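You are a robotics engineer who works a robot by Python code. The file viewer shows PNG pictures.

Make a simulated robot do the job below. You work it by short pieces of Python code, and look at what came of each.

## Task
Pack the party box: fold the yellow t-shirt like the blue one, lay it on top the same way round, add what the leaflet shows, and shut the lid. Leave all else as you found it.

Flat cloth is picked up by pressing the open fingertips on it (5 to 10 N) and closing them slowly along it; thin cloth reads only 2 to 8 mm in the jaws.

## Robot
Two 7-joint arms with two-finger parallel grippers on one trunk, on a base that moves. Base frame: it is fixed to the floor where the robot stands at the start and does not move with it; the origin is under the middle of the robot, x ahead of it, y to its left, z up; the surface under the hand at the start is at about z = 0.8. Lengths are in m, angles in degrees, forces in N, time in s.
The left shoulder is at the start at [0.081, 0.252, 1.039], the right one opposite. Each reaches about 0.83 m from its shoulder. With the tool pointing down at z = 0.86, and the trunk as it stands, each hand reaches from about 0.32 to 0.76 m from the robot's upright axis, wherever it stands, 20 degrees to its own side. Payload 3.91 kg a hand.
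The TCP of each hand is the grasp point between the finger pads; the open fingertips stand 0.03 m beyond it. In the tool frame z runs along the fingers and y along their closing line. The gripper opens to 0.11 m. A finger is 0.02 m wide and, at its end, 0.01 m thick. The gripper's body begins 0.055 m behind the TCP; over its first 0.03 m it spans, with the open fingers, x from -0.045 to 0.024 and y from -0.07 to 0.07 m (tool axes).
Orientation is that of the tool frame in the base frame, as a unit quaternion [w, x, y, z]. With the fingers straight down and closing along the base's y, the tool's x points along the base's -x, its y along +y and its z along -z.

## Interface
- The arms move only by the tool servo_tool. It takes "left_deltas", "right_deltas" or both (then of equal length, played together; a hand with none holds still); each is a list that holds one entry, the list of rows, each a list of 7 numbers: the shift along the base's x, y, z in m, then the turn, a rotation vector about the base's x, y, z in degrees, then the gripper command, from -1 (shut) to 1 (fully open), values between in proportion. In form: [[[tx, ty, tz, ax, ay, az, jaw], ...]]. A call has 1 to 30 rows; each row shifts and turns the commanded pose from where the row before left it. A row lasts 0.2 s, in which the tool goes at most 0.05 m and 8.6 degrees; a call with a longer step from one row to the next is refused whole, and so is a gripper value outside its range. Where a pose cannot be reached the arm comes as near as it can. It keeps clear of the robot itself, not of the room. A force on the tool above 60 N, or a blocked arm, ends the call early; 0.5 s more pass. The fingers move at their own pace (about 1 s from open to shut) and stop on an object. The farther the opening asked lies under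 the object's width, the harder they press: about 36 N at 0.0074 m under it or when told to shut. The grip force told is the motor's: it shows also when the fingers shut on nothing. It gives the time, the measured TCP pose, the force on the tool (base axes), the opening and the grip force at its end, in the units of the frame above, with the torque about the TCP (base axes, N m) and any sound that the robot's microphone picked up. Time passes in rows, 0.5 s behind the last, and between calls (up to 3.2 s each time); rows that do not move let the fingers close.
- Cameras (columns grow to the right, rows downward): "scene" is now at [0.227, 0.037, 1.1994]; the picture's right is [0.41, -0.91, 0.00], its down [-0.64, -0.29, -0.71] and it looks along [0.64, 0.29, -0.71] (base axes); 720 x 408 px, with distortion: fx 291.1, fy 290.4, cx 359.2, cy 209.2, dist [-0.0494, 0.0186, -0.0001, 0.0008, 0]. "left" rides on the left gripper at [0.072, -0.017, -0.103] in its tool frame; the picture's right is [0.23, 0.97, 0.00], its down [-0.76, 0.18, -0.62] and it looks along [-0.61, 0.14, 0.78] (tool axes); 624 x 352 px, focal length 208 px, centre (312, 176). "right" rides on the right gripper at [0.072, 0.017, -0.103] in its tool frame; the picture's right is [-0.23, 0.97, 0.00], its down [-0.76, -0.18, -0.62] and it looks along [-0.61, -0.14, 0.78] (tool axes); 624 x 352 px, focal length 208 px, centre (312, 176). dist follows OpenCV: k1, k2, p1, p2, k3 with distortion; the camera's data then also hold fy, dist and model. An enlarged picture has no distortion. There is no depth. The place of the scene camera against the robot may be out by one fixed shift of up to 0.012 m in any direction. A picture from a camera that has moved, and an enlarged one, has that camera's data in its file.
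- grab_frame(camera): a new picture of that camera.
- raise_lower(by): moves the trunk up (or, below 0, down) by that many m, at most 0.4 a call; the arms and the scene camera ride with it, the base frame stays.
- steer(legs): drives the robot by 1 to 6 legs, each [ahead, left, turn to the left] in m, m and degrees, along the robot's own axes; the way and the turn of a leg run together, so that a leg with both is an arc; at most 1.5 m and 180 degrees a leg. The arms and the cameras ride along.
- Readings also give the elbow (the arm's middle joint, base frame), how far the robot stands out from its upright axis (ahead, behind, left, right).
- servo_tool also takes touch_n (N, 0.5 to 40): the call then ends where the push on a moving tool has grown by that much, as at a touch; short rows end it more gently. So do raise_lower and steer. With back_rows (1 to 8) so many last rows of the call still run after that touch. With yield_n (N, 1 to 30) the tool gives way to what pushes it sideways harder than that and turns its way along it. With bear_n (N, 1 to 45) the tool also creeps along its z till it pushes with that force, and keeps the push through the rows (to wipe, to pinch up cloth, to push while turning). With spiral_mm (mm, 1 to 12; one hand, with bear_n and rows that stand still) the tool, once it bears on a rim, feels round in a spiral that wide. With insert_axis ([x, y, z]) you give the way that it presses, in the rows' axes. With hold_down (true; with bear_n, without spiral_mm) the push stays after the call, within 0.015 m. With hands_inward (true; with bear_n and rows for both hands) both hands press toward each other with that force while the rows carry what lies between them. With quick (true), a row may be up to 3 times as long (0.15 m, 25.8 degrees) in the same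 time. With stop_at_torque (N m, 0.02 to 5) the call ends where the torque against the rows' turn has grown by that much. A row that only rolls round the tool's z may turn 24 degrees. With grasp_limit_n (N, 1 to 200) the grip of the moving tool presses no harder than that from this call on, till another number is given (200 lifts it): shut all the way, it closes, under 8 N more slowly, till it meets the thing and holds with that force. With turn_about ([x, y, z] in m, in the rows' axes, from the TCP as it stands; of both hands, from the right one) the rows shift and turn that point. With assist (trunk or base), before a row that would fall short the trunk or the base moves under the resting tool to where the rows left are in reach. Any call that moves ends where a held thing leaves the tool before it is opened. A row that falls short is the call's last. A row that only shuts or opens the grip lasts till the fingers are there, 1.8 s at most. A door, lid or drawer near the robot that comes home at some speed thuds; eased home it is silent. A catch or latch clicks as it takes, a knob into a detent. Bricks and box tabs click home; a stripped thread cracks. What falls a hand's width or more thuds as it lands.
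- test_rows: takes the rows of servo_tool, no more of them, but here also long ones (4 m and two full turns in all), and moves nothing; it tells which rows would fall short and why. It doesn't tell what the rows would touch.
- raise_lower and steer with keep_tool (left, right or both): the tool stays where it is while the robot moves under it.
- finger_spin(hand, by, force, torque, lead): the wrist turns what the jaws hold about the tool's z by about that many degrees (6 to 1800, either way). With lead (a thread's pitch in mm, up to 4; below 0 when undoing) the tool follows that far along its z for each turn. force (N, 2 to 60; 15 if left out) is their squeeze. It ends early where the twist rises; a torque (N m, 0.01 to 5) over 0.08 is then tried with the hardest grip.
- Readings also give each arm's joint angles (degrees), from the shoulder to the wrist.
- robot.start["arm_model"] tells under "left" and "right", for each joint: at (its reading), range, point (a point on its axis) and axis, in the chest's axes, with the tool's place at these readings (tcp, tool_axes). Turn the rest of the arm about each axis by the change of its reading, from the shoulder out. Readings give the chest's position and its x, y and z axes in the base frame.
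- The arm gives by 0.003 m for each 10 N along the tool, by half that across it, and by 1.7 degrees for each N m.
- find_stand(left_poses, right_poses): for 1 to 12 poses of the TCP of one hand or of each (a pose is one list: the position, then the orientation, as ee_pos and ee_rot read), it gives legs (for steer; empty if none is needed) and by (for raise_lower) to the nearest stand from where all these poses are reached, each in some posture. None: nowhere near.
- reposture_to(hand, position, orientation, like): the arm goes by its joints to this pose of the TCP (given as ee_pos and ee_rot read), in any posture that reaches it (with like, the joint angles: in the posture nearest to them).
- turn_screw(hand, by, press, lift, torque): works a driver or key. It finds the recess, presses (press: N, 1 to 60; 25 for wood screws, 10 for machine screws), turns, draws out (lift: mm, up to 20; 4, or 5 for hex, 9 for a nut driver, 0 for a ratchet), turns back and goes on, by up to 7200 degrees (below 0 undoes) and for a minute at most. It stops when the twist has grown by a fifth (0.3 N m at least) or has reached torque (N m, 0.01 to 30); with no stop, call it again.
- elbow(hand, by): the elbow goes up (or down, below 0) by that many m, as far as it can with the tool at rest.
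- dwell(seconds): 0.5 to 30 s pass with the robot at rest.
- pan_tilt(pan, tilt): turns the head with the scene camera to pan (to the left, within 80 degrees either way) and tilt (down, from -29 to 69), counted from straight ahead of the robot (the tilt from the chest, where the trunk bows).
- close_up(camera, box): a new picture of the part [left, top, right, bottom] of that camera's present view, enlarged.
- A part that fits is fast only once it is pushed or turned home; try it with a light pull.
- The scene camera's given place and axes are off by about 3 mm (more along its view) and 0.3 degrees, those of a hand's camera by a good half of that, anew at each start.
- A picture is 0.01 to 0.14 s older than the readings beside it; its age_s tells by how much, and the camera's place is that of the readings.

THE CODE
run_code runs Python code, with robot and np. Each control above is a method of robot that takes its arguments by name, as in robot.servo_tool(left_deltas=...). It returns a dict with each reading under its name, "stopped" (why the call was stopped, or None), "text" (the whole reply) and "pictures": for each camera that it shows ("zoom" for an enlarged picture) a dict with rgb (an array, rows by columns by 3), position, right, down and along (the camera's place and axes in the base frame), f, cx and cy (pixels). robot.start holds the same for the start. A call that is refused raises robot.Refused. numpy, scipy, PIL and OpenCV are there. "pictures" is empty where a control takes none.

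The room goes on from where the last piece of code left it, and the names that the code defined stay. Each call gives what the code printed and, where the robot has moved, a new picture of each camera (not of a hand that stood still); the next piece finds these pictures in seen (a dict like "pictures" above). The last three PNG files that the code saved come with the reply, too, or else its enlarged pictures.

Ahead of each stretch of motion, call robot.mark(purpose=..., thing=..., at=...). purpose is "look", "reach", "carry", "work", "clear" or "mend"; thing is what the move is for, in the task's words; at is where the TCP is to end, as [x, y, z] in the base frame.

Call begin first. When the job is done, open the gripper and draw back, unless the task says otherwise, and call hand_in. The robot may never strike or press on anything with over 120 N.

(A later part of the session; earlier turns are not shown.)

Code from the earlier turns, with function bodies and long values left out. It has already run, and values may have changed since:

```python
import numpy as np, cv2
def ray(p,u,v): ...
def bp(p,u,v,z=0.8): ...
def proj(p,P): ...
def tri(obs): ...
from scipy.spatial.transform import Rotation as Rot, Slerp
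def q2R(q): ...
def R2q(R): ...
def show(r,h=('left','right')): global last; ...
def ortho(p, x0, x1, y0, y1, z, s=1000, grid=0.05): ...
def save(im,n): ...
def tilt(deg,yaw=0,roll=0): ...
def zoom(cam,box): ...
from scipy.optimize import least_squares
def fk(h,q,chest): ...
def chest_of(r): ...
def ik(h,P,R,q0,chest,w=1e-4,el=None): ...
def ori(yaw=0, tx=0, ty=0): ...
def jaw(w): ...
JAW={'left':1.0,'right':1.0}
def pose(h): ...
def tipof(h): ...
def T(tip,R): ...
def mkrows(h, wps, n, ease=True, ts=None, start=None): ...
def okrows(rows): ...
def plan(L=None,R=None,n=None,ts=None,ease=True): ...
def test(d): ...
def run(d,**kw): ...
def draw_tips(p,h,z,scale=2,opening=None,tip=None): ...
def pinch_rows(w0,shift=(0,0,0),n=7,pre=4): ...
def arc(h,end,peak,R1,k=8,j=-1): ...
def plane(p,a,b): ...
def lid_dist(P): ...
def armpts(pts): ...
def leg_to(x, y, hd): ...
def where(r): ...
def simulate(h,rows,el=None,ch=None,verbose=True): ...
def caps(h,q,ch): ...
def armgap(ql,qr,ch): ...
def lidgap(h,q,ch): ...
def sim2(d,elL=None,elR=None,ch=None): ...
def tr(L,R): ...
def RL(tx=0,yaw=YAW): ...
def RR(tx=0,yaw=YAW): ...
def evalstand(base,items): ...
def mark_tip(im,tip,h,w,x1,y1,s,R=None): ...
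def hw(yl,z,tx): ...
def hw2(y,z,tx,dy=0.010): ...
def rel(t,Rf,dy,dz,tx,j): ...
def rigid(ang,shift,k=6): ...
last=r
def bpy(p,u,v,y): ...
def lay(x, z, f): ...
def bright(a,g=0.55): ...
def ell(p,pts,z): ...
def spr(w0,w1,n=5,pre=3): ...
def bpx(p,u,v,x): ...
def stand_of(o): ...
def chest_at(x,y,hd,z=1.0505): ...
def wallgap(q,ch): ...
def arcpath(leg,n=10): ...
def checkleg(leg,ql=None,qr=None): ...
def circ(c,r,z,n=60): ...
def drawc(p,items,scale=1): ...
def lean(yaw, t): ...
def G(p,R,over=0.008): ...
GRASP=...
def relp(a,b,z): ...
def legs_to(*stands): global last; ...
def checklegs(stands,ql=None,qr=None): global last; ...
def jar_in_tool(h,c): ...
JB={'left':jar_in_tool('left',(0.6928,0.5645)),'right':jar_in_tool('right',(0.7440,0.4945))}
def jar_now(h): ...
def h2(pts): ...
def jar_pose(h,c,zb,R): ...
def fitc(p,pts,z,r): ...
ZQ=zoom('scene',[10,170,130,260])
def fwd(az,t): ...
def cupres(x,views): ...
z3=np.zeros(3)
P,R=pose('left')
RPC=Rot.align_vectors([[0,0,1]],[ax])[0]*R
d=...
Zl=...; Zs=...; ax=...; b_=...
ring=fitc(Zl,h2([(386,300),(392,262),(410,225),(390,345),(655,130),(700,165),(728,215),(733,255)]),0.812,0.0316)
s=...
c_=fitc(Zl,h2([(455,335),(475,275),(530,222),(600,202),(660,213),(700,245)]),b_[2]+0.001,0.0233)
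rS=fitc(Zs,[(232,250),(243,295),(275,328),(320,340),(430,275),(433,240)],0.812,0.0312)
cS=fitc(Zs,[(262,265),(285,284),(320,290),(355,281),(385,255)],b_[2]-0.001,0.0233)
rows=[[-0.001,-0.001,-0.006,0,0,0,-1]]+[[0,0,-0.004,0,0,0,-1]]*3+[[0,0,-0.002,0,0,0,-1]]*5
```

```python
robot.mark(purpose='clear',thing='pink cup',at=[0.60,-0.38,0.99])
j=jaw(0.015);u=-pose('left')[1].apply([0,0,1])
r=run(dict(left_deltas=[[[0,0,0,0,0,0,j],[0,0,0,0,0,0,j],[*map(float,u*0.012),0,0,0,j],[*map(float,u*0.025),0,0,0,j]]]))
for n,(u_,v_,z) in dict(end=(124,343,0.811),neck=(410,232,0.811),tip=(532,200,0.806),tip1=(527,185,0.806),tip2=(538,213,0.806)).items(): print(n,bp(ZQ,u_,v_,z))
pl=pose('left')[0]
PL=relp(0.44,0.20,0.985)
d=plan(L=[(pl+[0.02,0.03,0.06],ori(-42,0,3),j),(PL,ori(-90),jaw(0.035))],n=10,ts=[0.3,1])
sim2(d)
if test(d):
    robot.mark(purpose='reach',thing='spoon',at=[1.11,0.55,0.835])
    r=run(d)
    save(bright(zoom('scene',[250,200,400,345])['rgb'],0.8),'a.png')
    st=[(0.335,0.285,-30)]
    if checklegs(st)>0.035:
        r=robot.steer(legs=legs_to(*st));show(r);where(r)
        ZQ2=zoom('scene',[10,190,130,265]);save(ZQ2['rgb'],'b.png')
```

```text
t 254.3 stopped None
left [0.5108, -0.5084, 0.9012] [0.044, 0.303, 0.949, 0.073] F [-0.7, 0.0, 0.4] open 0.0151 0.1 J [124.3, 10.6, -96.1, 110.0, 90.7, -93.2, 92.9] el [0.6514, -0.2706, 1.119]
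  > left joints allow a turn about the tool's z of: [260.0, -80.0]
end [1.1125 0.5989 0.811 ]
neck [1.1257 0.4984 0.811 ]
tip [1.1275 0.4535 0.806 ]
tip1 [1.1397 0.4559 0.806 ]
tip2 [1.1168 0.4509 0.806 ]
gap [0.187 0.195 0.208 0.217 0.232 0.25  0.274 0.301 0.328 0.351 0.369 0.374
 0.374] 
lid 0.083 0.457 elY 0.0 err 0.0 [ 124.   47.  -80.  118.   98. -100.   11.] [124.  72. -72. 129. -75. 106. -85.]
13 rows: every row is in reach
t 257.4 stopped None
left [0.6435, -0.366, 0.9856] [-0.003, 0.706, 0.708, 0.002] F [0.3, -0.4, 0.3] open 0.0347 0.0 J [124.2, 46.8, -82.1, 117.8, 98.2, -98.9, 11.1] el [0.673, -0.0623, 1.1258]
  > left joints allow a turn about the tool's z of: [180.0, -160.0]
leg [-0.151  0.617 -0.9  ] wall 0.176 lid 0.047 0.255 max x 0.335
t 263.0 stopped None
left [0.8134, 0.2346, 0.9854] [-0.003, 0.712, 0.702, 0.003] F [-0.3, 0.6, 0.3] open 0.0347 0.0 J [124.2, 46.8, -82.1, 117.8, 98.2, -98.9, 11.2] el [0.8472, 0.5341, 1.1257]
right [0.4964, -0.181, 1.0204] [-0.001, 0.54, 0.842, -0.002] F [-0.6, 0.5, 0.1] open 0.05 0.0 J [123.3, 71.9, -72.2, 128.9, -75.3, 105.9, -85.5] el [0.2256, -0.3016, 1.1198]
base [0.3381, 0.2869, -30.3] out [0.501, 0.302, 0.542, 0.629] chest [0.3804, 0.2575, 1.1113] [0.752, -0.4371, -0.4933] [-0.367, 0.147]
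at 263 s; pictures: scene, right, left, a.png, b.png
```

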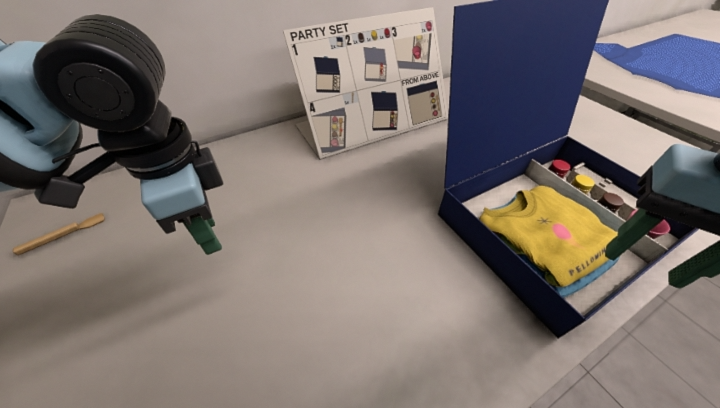

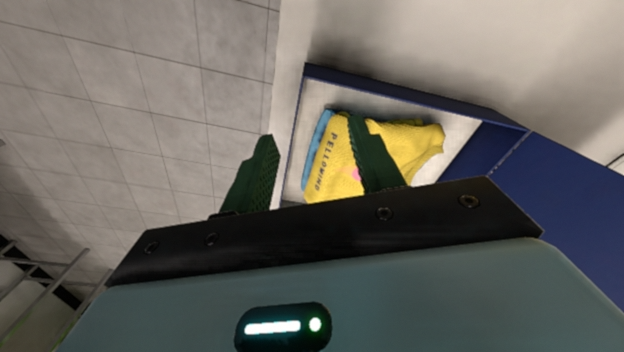

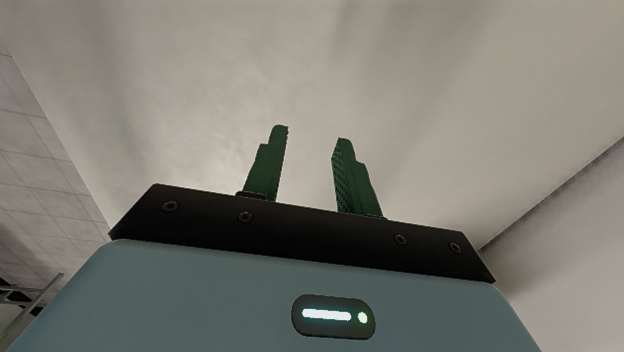

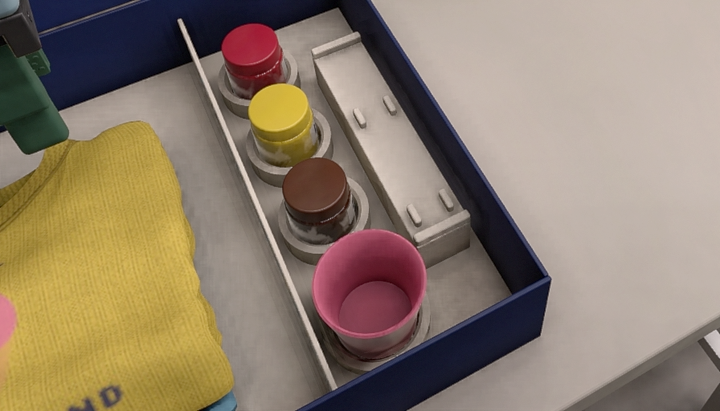

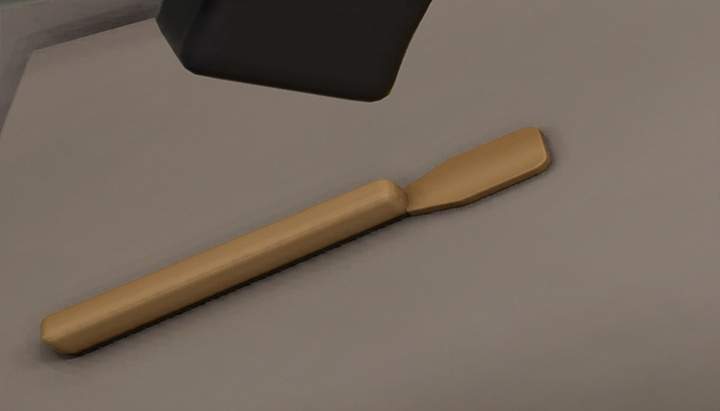

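```python
GS=ori(-82.5);j=jaw(0.032)
d=plan(L=[(T([1.03,0.45,0.92],ori(-85)),ori(-85),j),(T([1.122,0.549,0.838],GS),GS,j)],n=14)
sim2(d)
if test(d):
    r=run(d);print(tipof('left'),'wall',wallgap(last['left_joint angles'],chest_of(last)))
    Zl=zoom('left',[210,0,420,200]);save(bright(Zl['rgb'],0.8),'a.png')
    a=ortho(Zl,1.08,1.17,0.44,0.62,0.808,5000,0.01);mark_tip(a,tipof('left'),'left',0.032,1.17,0.62,5000);save(a,'b.png')
```

```text
gap [0.374 0.374 0.374 0.374 0.374 0.374 0.374 0.374 0.374 0.374 0.374 0.374
 0.374 0.374 0.374] 
lid 0.356 0.25 elY 0.653 err 0.0 [ 130.   59. -122.   49.  110.  -76.  -66.] [123.  72. -72. 129. -75. 106. -86.]
15 rows: every row is in reach
t 266.5 stopped None
left [1.1218, 0.5488, 0.8688] [0.0, 0.66, 0.751, -0.001] F [0.8, -0.7, -0.1] open 0.0319 0.1 J [110.5, 61.0, -82.8, 48.8, 87.3, -86.7, -64.8] el [0.8206, 0.6122, 1.0779]
  > left joints allow a turn about the tool's z of: [100.0, -230.0]
[1.1218 0.5488 0.8388] wall 0.10144309379283994
at 266 s; pictures: scene, left, a.png, b.png
```

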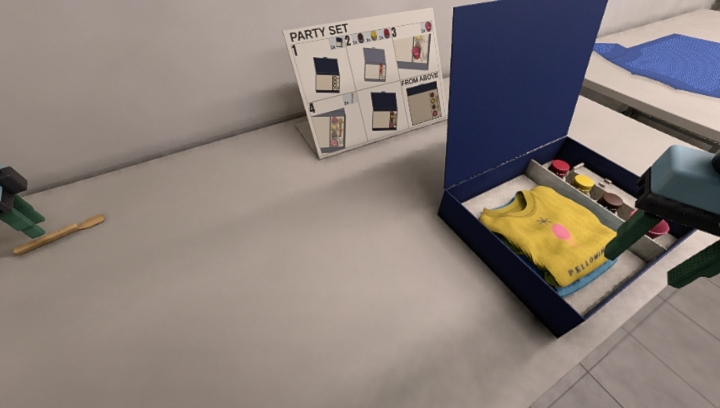

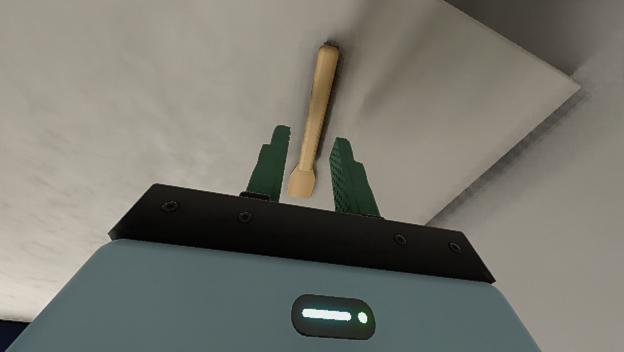

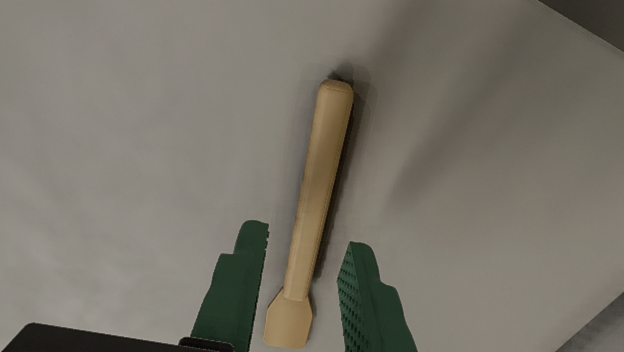

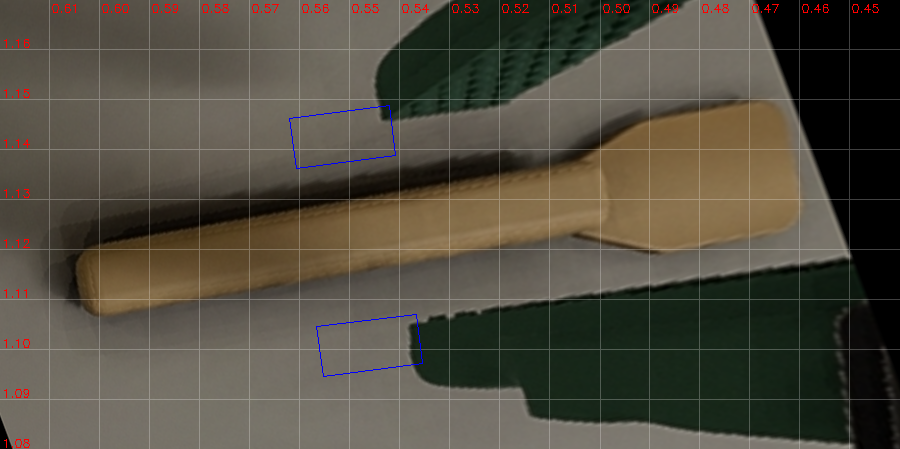

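```python
GS=ori(-80.6)
d=plan(L=[(T([1.1221,0.552,0.8045],GS),GS,jaw(0.028))],n=5)
if test(d):
    r=run(d);print(tipof('left'))
    rows=[[0,0,0,0,0,0,jaw(w)] for w in (0.022,0.017,0.013,0.008)]+[[0,0,0,0,0,0,-1]]*2
    r=run(dict(left_deltas=[rows]),grasp_limit_n=15)
    GRASP['left']=pose('left')
    ZgS=zoom('left',[210,0,420,220]);save(bright(ZgS['rgb'],0.8),'a.png')
    a=ortho(ZgS,1.08,1.17,0.44,0.62,0.807,5000,0.01);mark_tip(a,tipof('left'),'left',0.014,1.17,0.62,5000);save(a,'b.png')
```

```text
5 rows: every row is in reach
t 268.1 stopped None
left [1.122, 0.551, 0.8358] [-0.001, 0.646, 0.763, 0.0] F [0.4, -0.8, 0.3] open 0.0277 0.1 J [109.4, 60.0, -87.3, 46.5, 90.6, -82.0, -64.1] el [0.8236, 0.6107, 1.066]
  > left joints allow a turn about the tool's z of: [100.0, -230.0]
[1.122  0.551  0.8058]
t 269.8 stopped None
left [1.122, 0.5509, 0.8359] [0.0, 0.646, 0.763, 0.0] F [-0.7, -0.5, -0.4] open 0.0132 14.1 J [109.4, 60.0, -87.3, 46.5, 90.6, -82.0, -64.1] el [0.8225, 0.6115, 1.0687]
  > left joints allow a turn about the tool's z of: [100.0, -230.0]
at 270 s; pictures: scene, left, a.png, b.png
```

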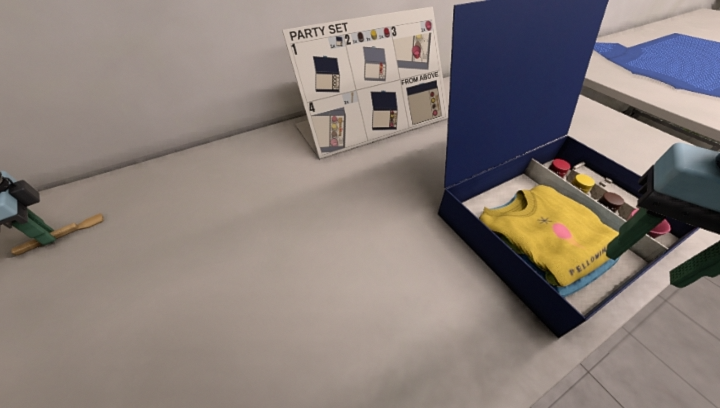

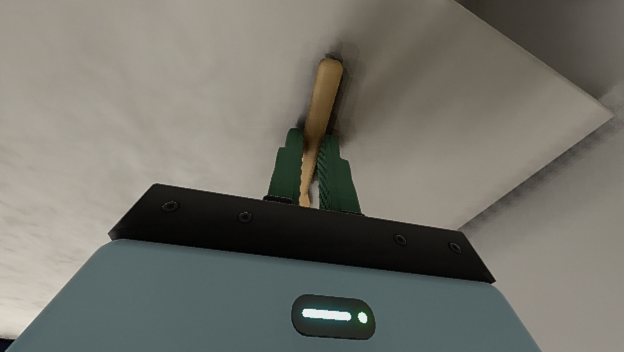

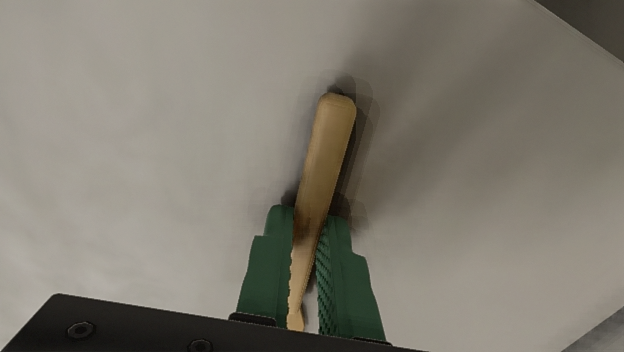

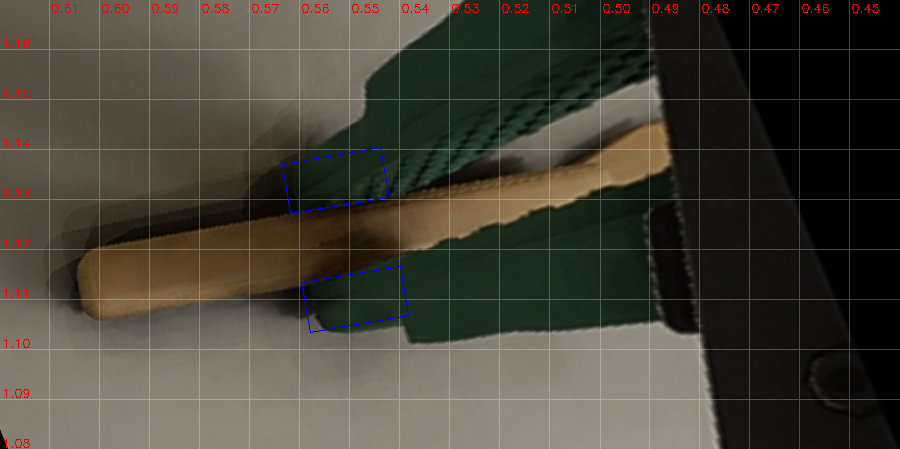

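```python
RS=ori(-1.2)
for base in ((0.19,-0.29,-29),(0.17,-0.32,-29)):
    ch=chest_at(*base,1.113);q=np.array([124,30,-84,110,82,-80,120.])
    q,e,a,pp=ik('left',np.array([0.605,-0.527,0.88]),RS,q,ch,el=1.08);print(base,q.round(0),round(e,4),'lid %.3f'%lidgap('left',q,ch),'gap %.3f'%armgap(q,last['right_joint angles'],ch),pp[3])
pl=pose('left')[0]
PL=relp(0.46,0.04,0.965)
d=plan(L=[(pl+[-0.01,-0.003,0.05],GS,-1),([0.99,0.38,0.955],ori(-52),-1),(PL+[0.05,0.09,0],ori(-14),-1),(PL,RS,-1)],n=18,ts=[0.14,0.45,0.82,1])
sim2(d)
ql=ik('left',PL,RS,np.array([124,40,-84,110,82,-80,110.]),chest_of(last),el=1.11)[0];print(ql.round(0))
st=[(0.175,-0.315,-29)];g=checklegs(st,ql)
if test(d) and g>0.035:
    robot.mark(purpose='carry',thing='spoon',at=[0.605,-0.527,0.88])
    r=run(d)
    r=robot.steer(legs=legs_to(*st));show(r);where(r)
```

```text
(0.19, -0.29, -29) [114.  12. -91.  92.  86. -88. 108.] 0.0 lid 0.078 gap 0.212 [ 0.6784 -0.2274  1.081 ]
(0.17, -0.32, -29) [114.  18. -91.  96.  86. -88. 106.] 0.0 lid 0.087 gap 0.247 [ 0.6696 -0.2254  1.0811]
gap [0.374 0.374 0.374 0.374 0.374 0.374 0.374 0.374 0.374 0.374 0.374 0.374
 0.374 0.374 0.374 0.374 0.374 0.374 0.358 0.335 0.315 0.298 0.285 0.275
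 0.263 0.254 0.244] 
lid 0.187 0.251 elY 0.642 err 0.0 [ 112.   19.  -72.  103.   86. -107.  111.] [124.  72. -72. 129. -75. 106. -86.]
[121.  20. -82. 103.  93. -98. 111.]
leg [ 0.156 -0.603  1.3  ] wall 0.244 lid 0.071 0.254 max x 0.338
27 rows: every row is in reach
t 275.7 stopped None
left [0.7559, 0.0886, 0.963] [-0.001, 0.01, 1.0, -0.001] F [0.8, 0.6, -0.7] open 0.0132 14.1 J [122.4, 20.6, -84.6, 102.4, 94.0, -95.6, 111.1] el [0.8433, 0.3828, 1.119]
  > left joints allow a turn about the tool's z of: [280.0, -60.0]
t 281.6 stopped None
left [0.5961, -0.5094, 0.9633] [0.001, -0.001, 1.0, 0.001] F [-0.1, 0.0, 0.5] open 0.0132 13.6 J [122.5, 20.4, -84.7, 102.3, 94.0, -95.9, 111.2] el [0.6749, -0.2134, 1.1225]
right [0.3431, -0.7856, 1.0202] [-0.002, 0.531, 0.847, -0.001] F [0.1, 0.2, -0.3] open 0.05 0.1 J [123.3, 71.9, -72.2, 128.9, -75.3, 105.9, -85.5] el [0.0737, -0.9089, 1.118]
base [0.1717, -0.32, -29.0] out [0.511, 0.302, 0.398, 0.63] chest [0.2171, -0.3474, 1.1133] [0.7618, -0.4197, -0.4935] [-0.367, 0.148]
at 282 s; pictures: scene, right, left
```

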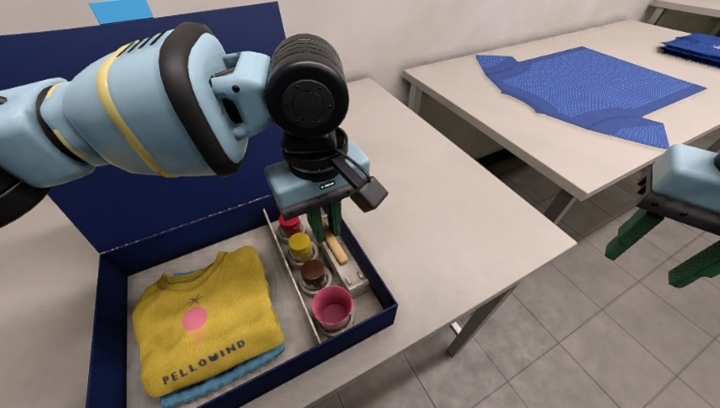

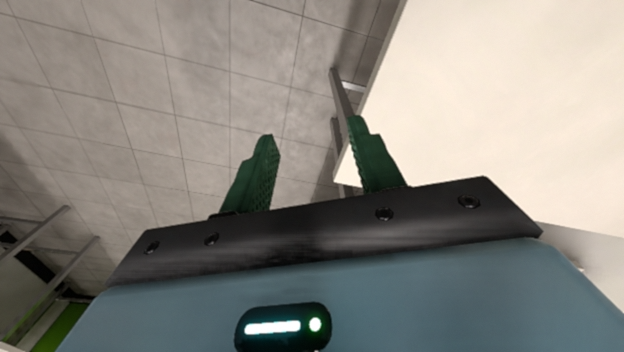

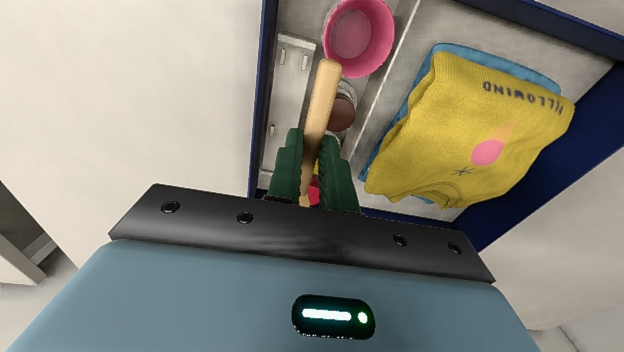

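```python
pl = robot.grab_frame(camera='left')['pictures']['left']
ps = robot.grab_frame(camera='scene')['pictures']['scene']
from PIL import Image
Image.fromarray(pl['rgb']).resize((1248,704),Image.LANCZOS).save('l.png')
Image.fromarray(ps['rgb']).resize((1440,816),Image.LANCZOS).save('s.png')
print(pl['position'], ps['position'])
```

```text
[ 0.5236 -0.5265  1.0679] [ 0.3572 -0.4247  1.2627]
at 282 s; pictures: l.png, s.png
```

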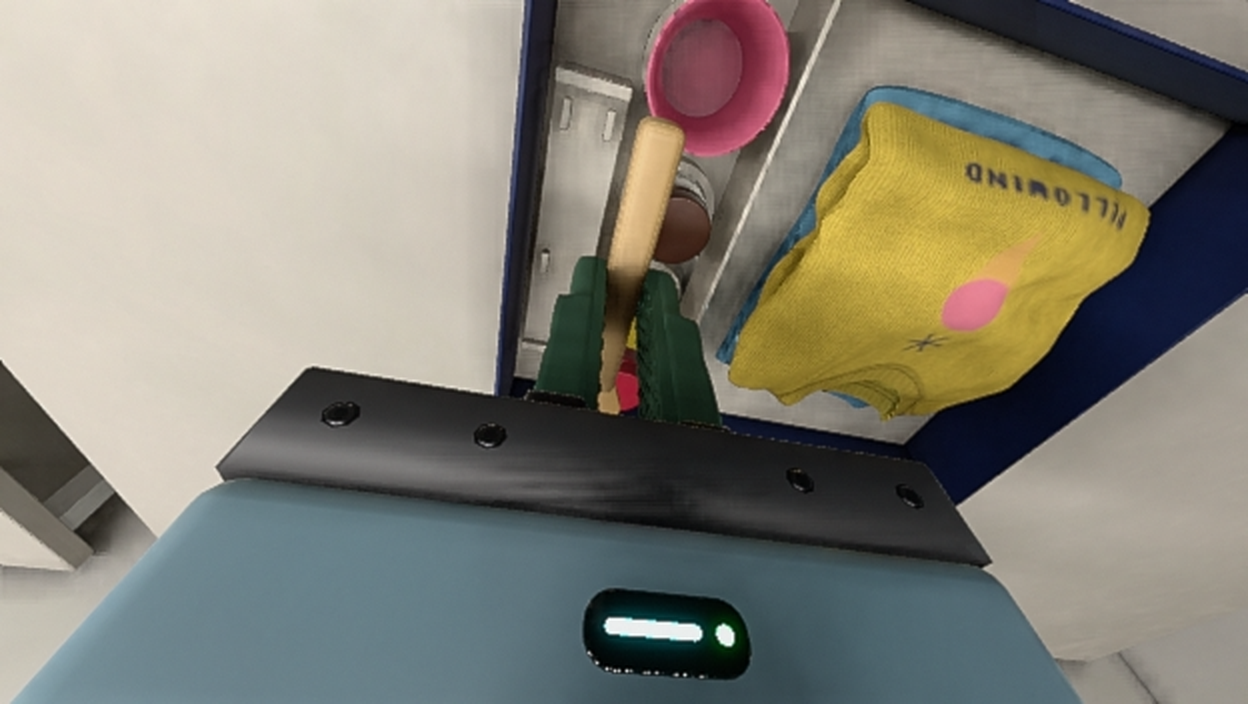

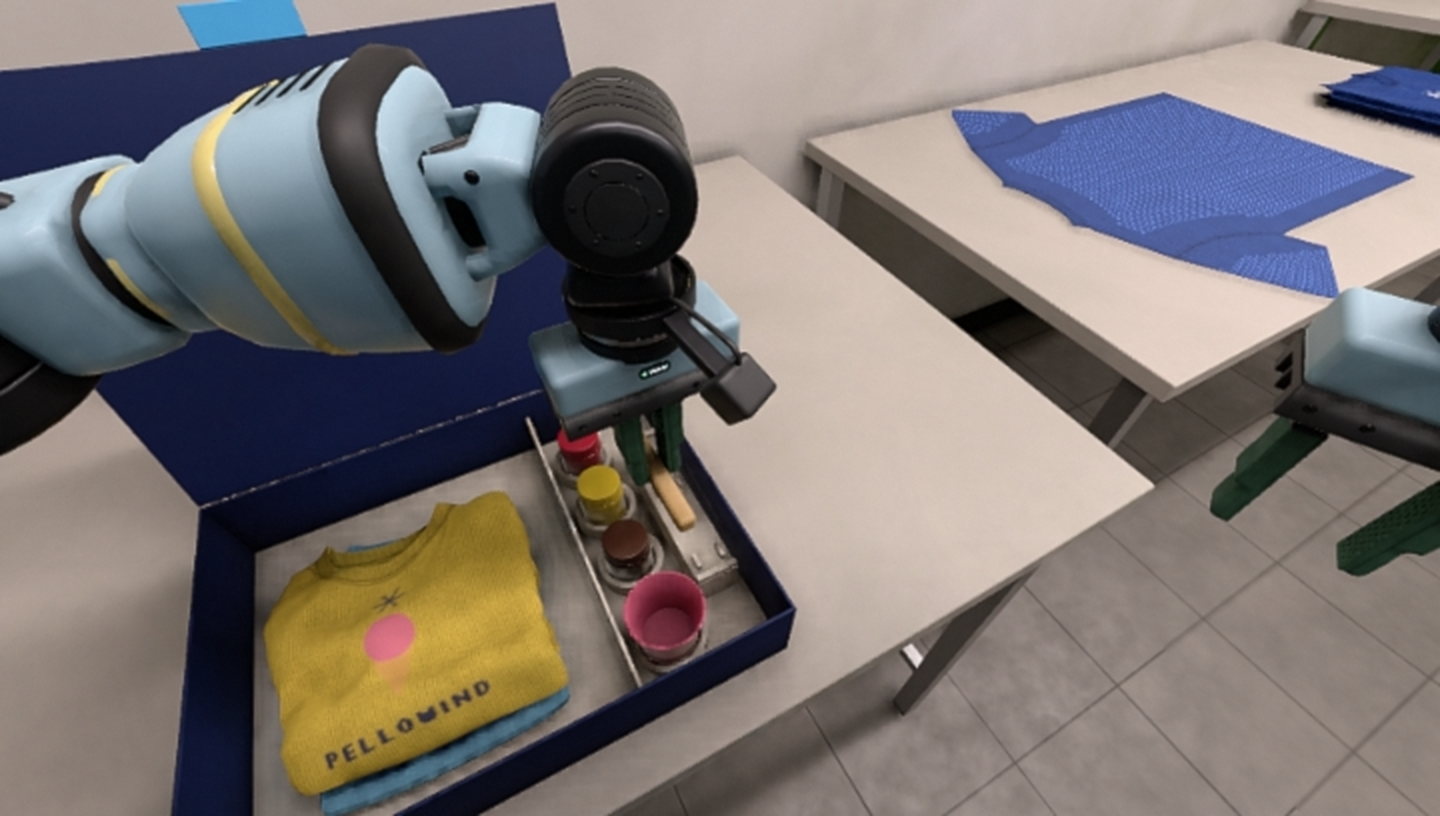

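```python
zl = zoom('left',[245,20,355,215])
print(zl['rgb'].shape, zl['f'], zl['cx'], zl['cy'])
zl1 = zoom('left',[255,20,345,95])
zs = zoom('scene',[310,215,400,305])
save(zl1['rgb'],'a.png'); save(zs['rgb'],'b.png')
save(ortho(zl,0.52,0.74,-0.58,-0.47,0.845,s=4000,grid=0.01),'c.png')
print(zl1['rgb'].shape, zs['rgb'].shape)
```

```text
(352, 624, 3) 375.1 333.7 281.6
(352, 624, 3) (411, 720, 3)
at 282 s; pictures: a.png, b.png, c.png
```

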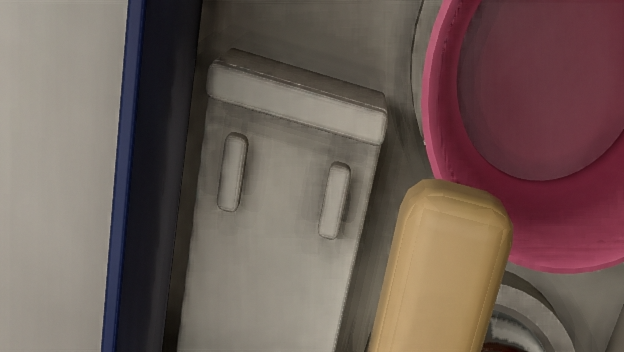

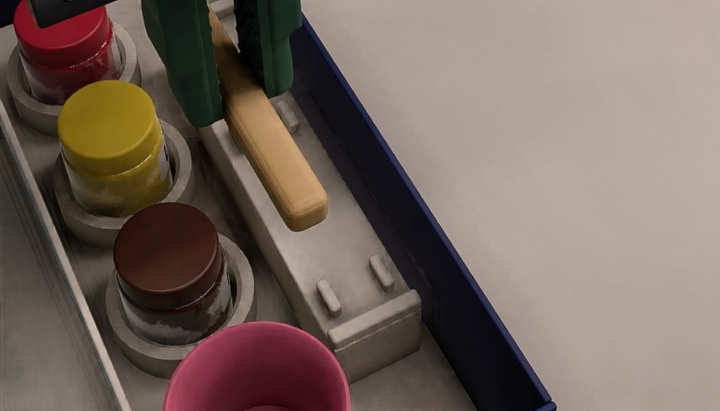

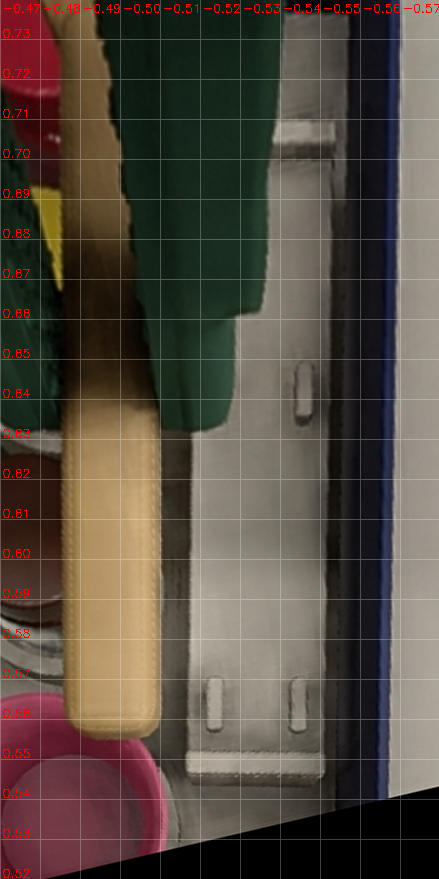

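```python
print('peg L', tri([(zl1,335,201),(zs,329,296)]))
print('peg R', tri([(zl1,232,171),(zs,382,270)]))
for z in (0.845,0.849):
    print(z,[np.round(bp(zl1,u,v,z),4) for u,v in ((335,201),(232,171),(210,96),(381,144),(215,64),(386,112))])
tcp=np.array(last['left']['ee_pos']) if 'left' in last and isinstance(last['left'],dict) else pose('left')[0]
print(tcp, pose('left')[1].as_rotvec(degrees=True) if hasattr(pose('left')[1],'as_rotvec') else pose('left')[1])
zl2 = zoom('left',[270,50,370,215])
save(ortho(zl2,0.53,0.70,-0.545,-0.475,tcp[2]-0.025,s=5000,grid=0.01),'c.png')
save(zl2['rgb'],'a.png')
```

```text
peg L (array([ 0.5674, -0.5217,  0.8321]), [0.0017410715719618798, 0.0017410715719617257])
peg R (array([ 0.5666, -0.5435,  0.8336]), [0.0021490070570944417, 0.00214900705709448])
0.845 [array([ 0.564 , -0.5232,  0.845 ]), array([ 0.5634, -0.5444,  0.845 ]), array([ 0.5518, -0.5504,  0.845 ]), array([ 0.5521, -0.5165,  0.845 ]), array([ 0.5465, -0.5501,  0.845 ]), array([ 0.5466, -0.5168,  0.845 ])]
0.849 [array([ 0.5633, -0.5233,  0.849 ]), array([ 0.5627, -0.5441,  0.849 ]), array([ 0.5513, -0.55  ,  0.849 ]), array([ 0.5516, -0.5167,  0.849 ]), array([ 0.5461, -0.5497,  0.849 ]), array([ 0.5462, -0.517 ,  0.849 ])]
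[ 0.5961 -0.5094  0.9633] [ -0.1799 179.8852   0.1799]
at 282 s; pictures: c.png, a.png
```

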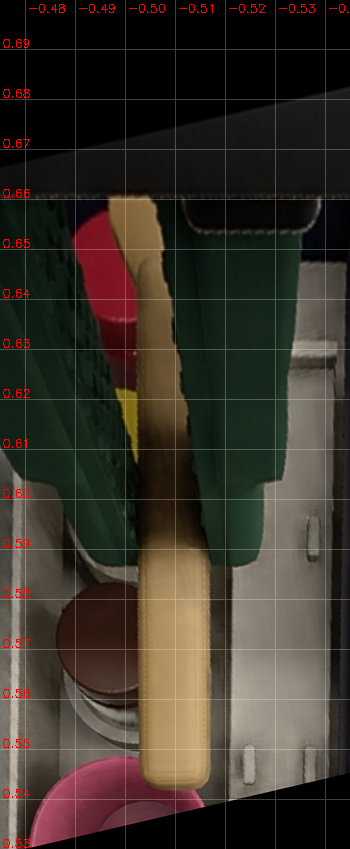

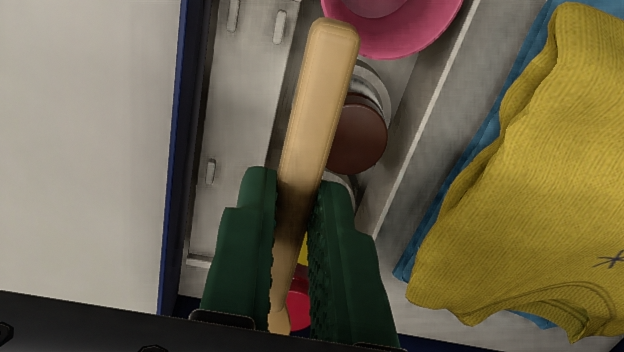

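```python
RS=ori(-1.2)
robot.mark(purpose='carry',thing='spoon',at=[0.607,-0.534,0.879])
d=plan(L=[(np.array([0.604,-0.529,0.935]),RS,-1),(np.array([0.607,-0.534,0.897]),RS,-1)],n=6)
print(JAW, np.round(d['left_deltas'][0],4))
print(test(d))
```

```text
{'left': -1.0, 'right': -0.09090909090909083} [[ 0.0018 -0.0046 -0.0045 -0.0199  0.0203 -0.2305 -1.    ]
 [ 0.0031 -0.0081 -0.0095 -0.0395  0.0403 -0.4576 -1.    ]
 [ 0.0032 -0.0072 -0.0156 -0.054   0.0552 -0.6265 -1.    ]
 [ 0.0019 -0.0033 -0.0174  0.      0.      0.     -1.    ]
 [ 0.0008 -0.0012 -0.0126  0.      0.      0.     -1.    ]
 [ 0.0001 -0.0002 -0.0066  0.      0.      0.     -1.    ]]
6 rows: every row is in reach
True
at 282 s; pictures: scene
```

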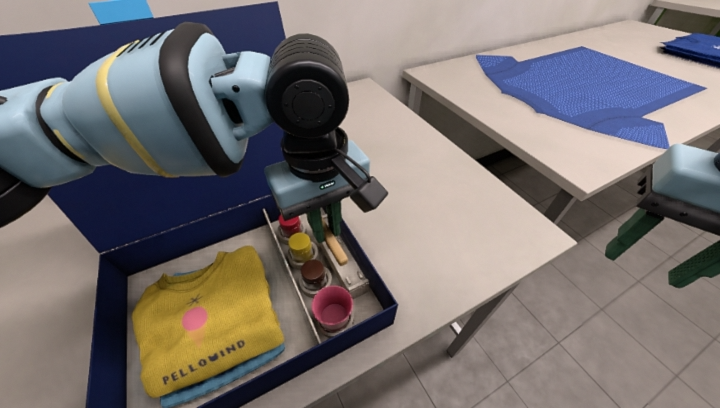

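```python
r=run(d)
zl3 = zoom('left',[270,30,370,130])
zl4 = zoom('left',[255,30,385,215])
zs3 = zoom('scene',[310,215,400,305])
save(zl3['rgb'],'a.png'); save(zs3['rgb'],'b.png')
save(ortho(zl4,0.53,0.72,-0.575,-0.495,0.848,s=4500,grid=0.01),'c.png')
```

```text
t 283.1 stopped None
left [0.6082, -0.5342, 0.8983] [0.001, 0.008, 1.0, 0.003] F [0.2, 0.0, 0.1] open 0.0132 13.8 J [116.4, 16.8, -88.5, 95.8, 87.0, -91.2, 106.9] el [0.6716, -0.2322, 1.0841]
  > left joints allow a turn about the tool's z of: [270.0, -60.0]
at 283 s; pictures: scene, left, a.png, b.png, c.png
```

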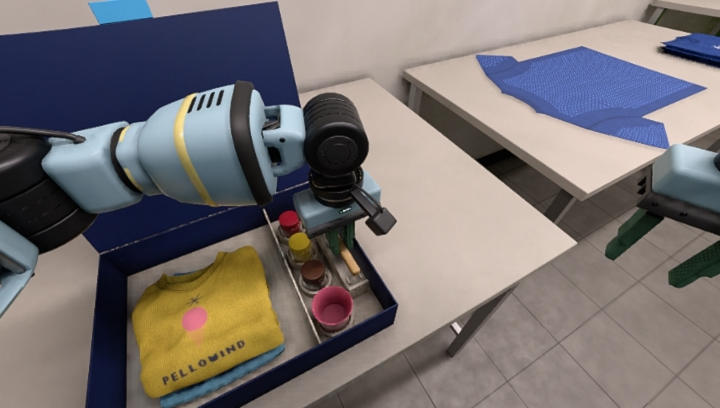

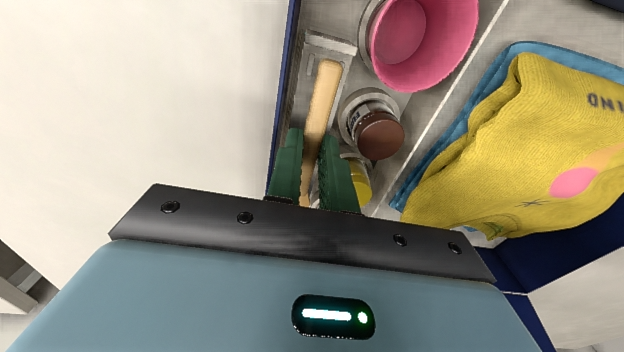

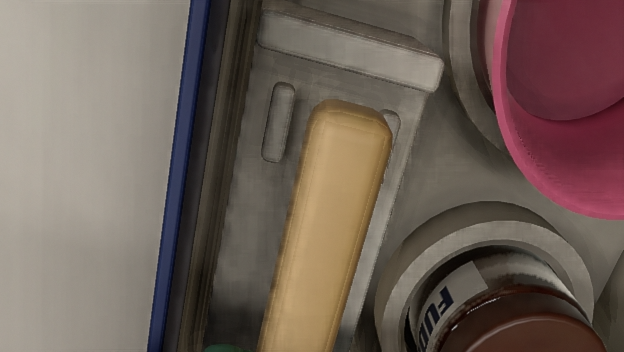

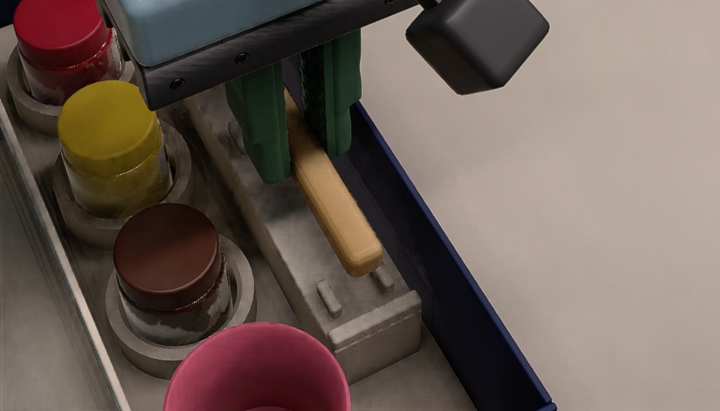

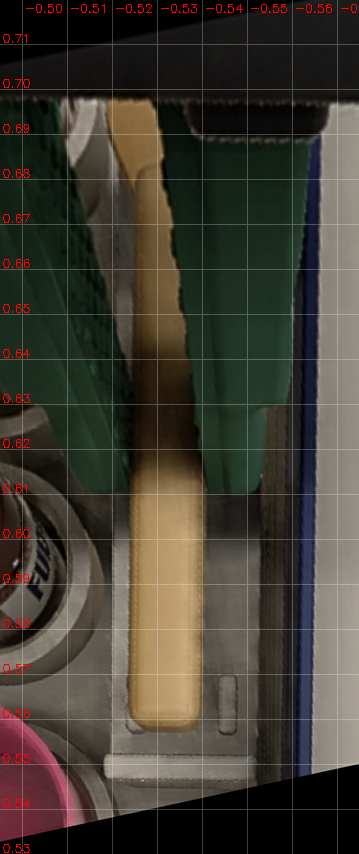

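```python
print('peg R', tri([(zl1,232,171),(zl3,278,122)]))
print('bar a', tri([(zl1,208,94),(zl3,257,42)]))
print('bar b', tri([(zl1,381,144),(zl3,436,92)]))
for z in (0.833,0.840,0.845,0.849):
    print(z,[np.round(bp(zl3,u,v,z)[:2],4) for u,v in ((278,122),(257,42),(436,92))],[np.round(bp(zl1,u,v,z)[:2],4) for u,v in ((232,171),(208,94),(381,144))])
tcp=pose('left')[0]
print([np.round(bp(zl3,u,v,tcp[2]-0.026),4) for u,v in ((306,130),(391,150),(352,101),(262,345),(345,345))])
```

```text
peg R (array([ 0.565 , -0.5451,  0.8375]), [0.00020155383332271705, 0.00020155383332280948])
bar a (array([ 0.5528, -0.5518,  0.8358]), [7.99355792466873e-05, 7.99355792469964e-05])
bar b (array([ 0.553 , -0.5162,  0.8393]), [0.00021722084241608005, 0.00021722084241568908])
0.833 [array([ 0.566 , -0.5449]), array([ 0.5532, -0.5518]), array([ 0.5539, -0.5148])] [array([ 0.5656, -0.5454]), array([ 0.5531, -0.5521]), array([ 0.5536, -0.5159])]
0.84 [array([ 0.5647, -0.5451]), array([ 0.5525, -0.5517]), array([ 0.5532, -0.5163])] [array([ 0.5643, -0.5449]), array([ 0.5522, -0.5513]), array([ 0.5527, -0.5163])]
0.845 [array([ 0.5638, -0.5453]), array([ 0.5519, -0.5517]), array([ 0.5526, -0.5174])] [array([ 0.5634, -0.5444]), array([ 0.5516, -0.5508]), array([ 0.5521, -0.5165])]
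0.849 [array([ 0.5631, -0.5455]), array([ 0.5515, -0.5517]), array([ 0.5522, -0.5182])] [array([ 0.5627, -0.5441]), array([ 0.5511, -0.5504]), array([ 0.5516, -0.5167])]
[array([ 0.559 , -0.5417,  0.8723]), array([ 0.559 , -0.5276,  0.8723]), array([ 0.5536, -0.5356,  0.8723]), array([ 0.5969, -0.5414,  0.8723]), array([ 0.5935, -0.5259,  0.8723])]
at 283 s; pictures: none, as the robot has not moved
```

```python
rows=[[0.0018,0,-0.008,0,0,0,-1],[0.0003,0,-0.008,0,0,0,-1]]+[[0,0,-0.004,0,0,0,-1]]*2+[[0,0,-0.002,0,0,0,-1]]*7
r=run({'left_deltas':[rows]},touch_n=3)
print(r['text'][:900])
zl5 = zoom('left',[270,30,370,130])
zs5 = zoom('scene',[310,215,400,305])
save(zl5['rgb'],'a.png'); save(zs5['rgb'],'b.png')
```

```text
t 285.3 stopped stopped in row 7 (left hand): the force on the tool changed by as much as was asked; the commanded pose now lies on the row's line, as far along as the tool got
left [0.6098, -0.5325, 0.872] [0.001, 0.008, 1.0, 0.003] F [0.3, 0.2, -0.5] open 0.0132 13.8 J [114.7, 17.0, -90.8, 95.3, 85.2, -88.5, 106.4] el [0.6745, -0.2316, 1.0739]
  > left joints allow a turn about the tool's z of: [270.0, -60.0]
  > stopped in row 7 (left hand): the force on the tool changed by as much as was asked; the commanded pose now lies on the row's line, as far along as the tool got
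time: 285.3
left_ee_pos: [0.6098, -0.5325, 0.872]
left_ee_rot: [0.001, 0.008, 1.0, 0.003]
left_contact_force: [0.3, 0.2, -0.5]
left_torque: [-0.02, -0.04, -0.01]
left_opening: 0.0132
left_grip_force: 13.8
left_joint angles: [114.7, 17.0, -90.8, 95.3, 85.2, -88.5, 106.4]
left_elbow: [0.6745, -0.2316, 1.0739]
right_ee_pos: [0.3443, -0.7855, 1.0192]
right_ee_rot: [-0.002, 0.531, 0.847, -0.001]
right_contact_force: [0.2, -0.2, -0.4]
right_torque: [-0.02, -0.01, 0.04]
right_opening: 0.05
right_grip_force: 0.0
right_joint angles: [123.3, 71.9, -72.1, 128.8, -75.2, 105.9, -85.5]
right_elbow: [0.0737, -0.9089, 1.118]
left joints allow a turn about the tool's z of: [270.0, -60.0]
trunk travel left (down, up): [-0.366, 0.148]
robot x, y, heading: [0.1718, -0.3201, -29.0]
stands out: [0.534, 0.302, 0.378, 0.63]
chest position: [0.2176, -0.3474, 1.1128]
chest axes: [[0.7614, -0.4196, -0.4942], [0.48
at 285 s; pictures: scene, left, a.png, b.png
```

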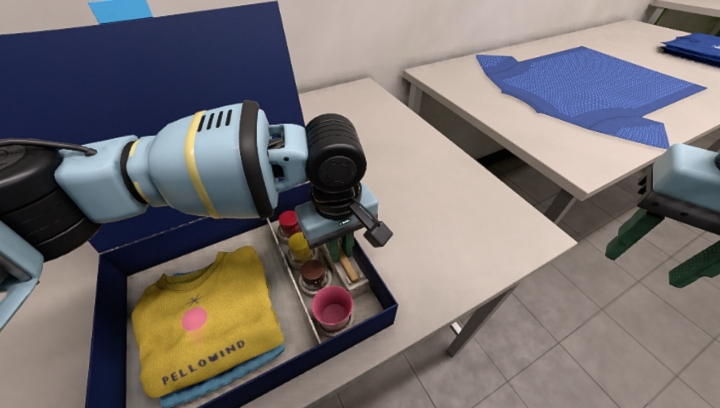

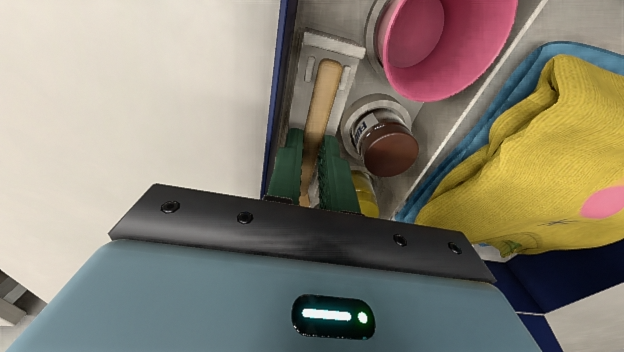

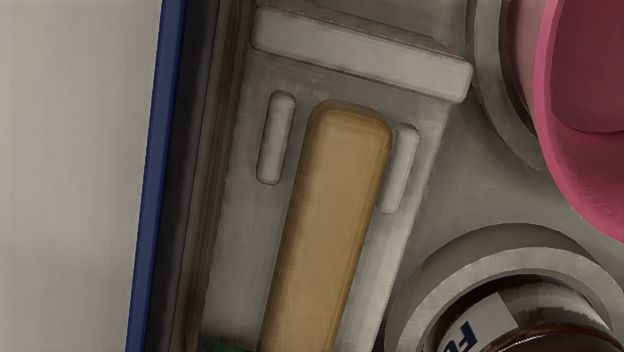

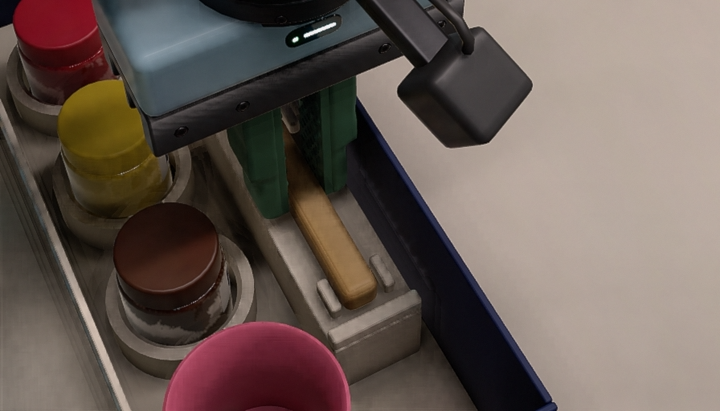

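```python
zs6 = zoom('scene',[335,262,378,296])
zs7 = zoom('scene',[318,228,362,268])
zl6 = zoom('left',[280,120,345,212])
def up(a,k=1.7,g=1.0): 
    im=np.array(Image.fromarray(a).resize((int(a.shape[1]*k),int(a.shape[0]*k)),Image.LANCZOS)).astype(float)
    return np.clip(255*(im/255)**g,0,255).astype(np.uint8)
save(up(zs6['rgb'],1.6,0.7),'a.png'); save(up(zs7['rgb'],1.6,0.6),'b.png'); save(up(zl6['rgb'],1.8,0.6),'c.png')
print('peg R', tri([(zl1,232,171),(zl5,277,138)]), tri([(zl3,278,122),(zl5,277,138)]))
print('peg L', tri([(zl1,335,201),(zl5,399,168)]))
print('bar a', tri([(zl1,208,94),(zl5,251,45)]))
print('bar b', tri([(zl1,381,144),(zl5,463,102)]))
```

```text
peg R (array([ 0.5613, -0.5434,  0.8591]), [0.0003576015257342799, 0.0003576015257340813]) (array([ 0.5512, -0.5467,  0.913 ]), [0.0011130620061396209, 0.0011130620061396786])
peg L (array([ 0.5631, -0.5233,  0.851 ]), [0.0002363585762880067, 0.00023635857628810831])
bar a (array([ 0.5507, -0.5493,  0.8575]), [0.0007095452790195753, 0.0007095452790196818])
bar b (array([ 0.552 , -0.5167,  0.8503]), [0.0005935904325531242, 0.0005935904325528631])
at 285 s; pictures: a.png, b.png, c.png
```

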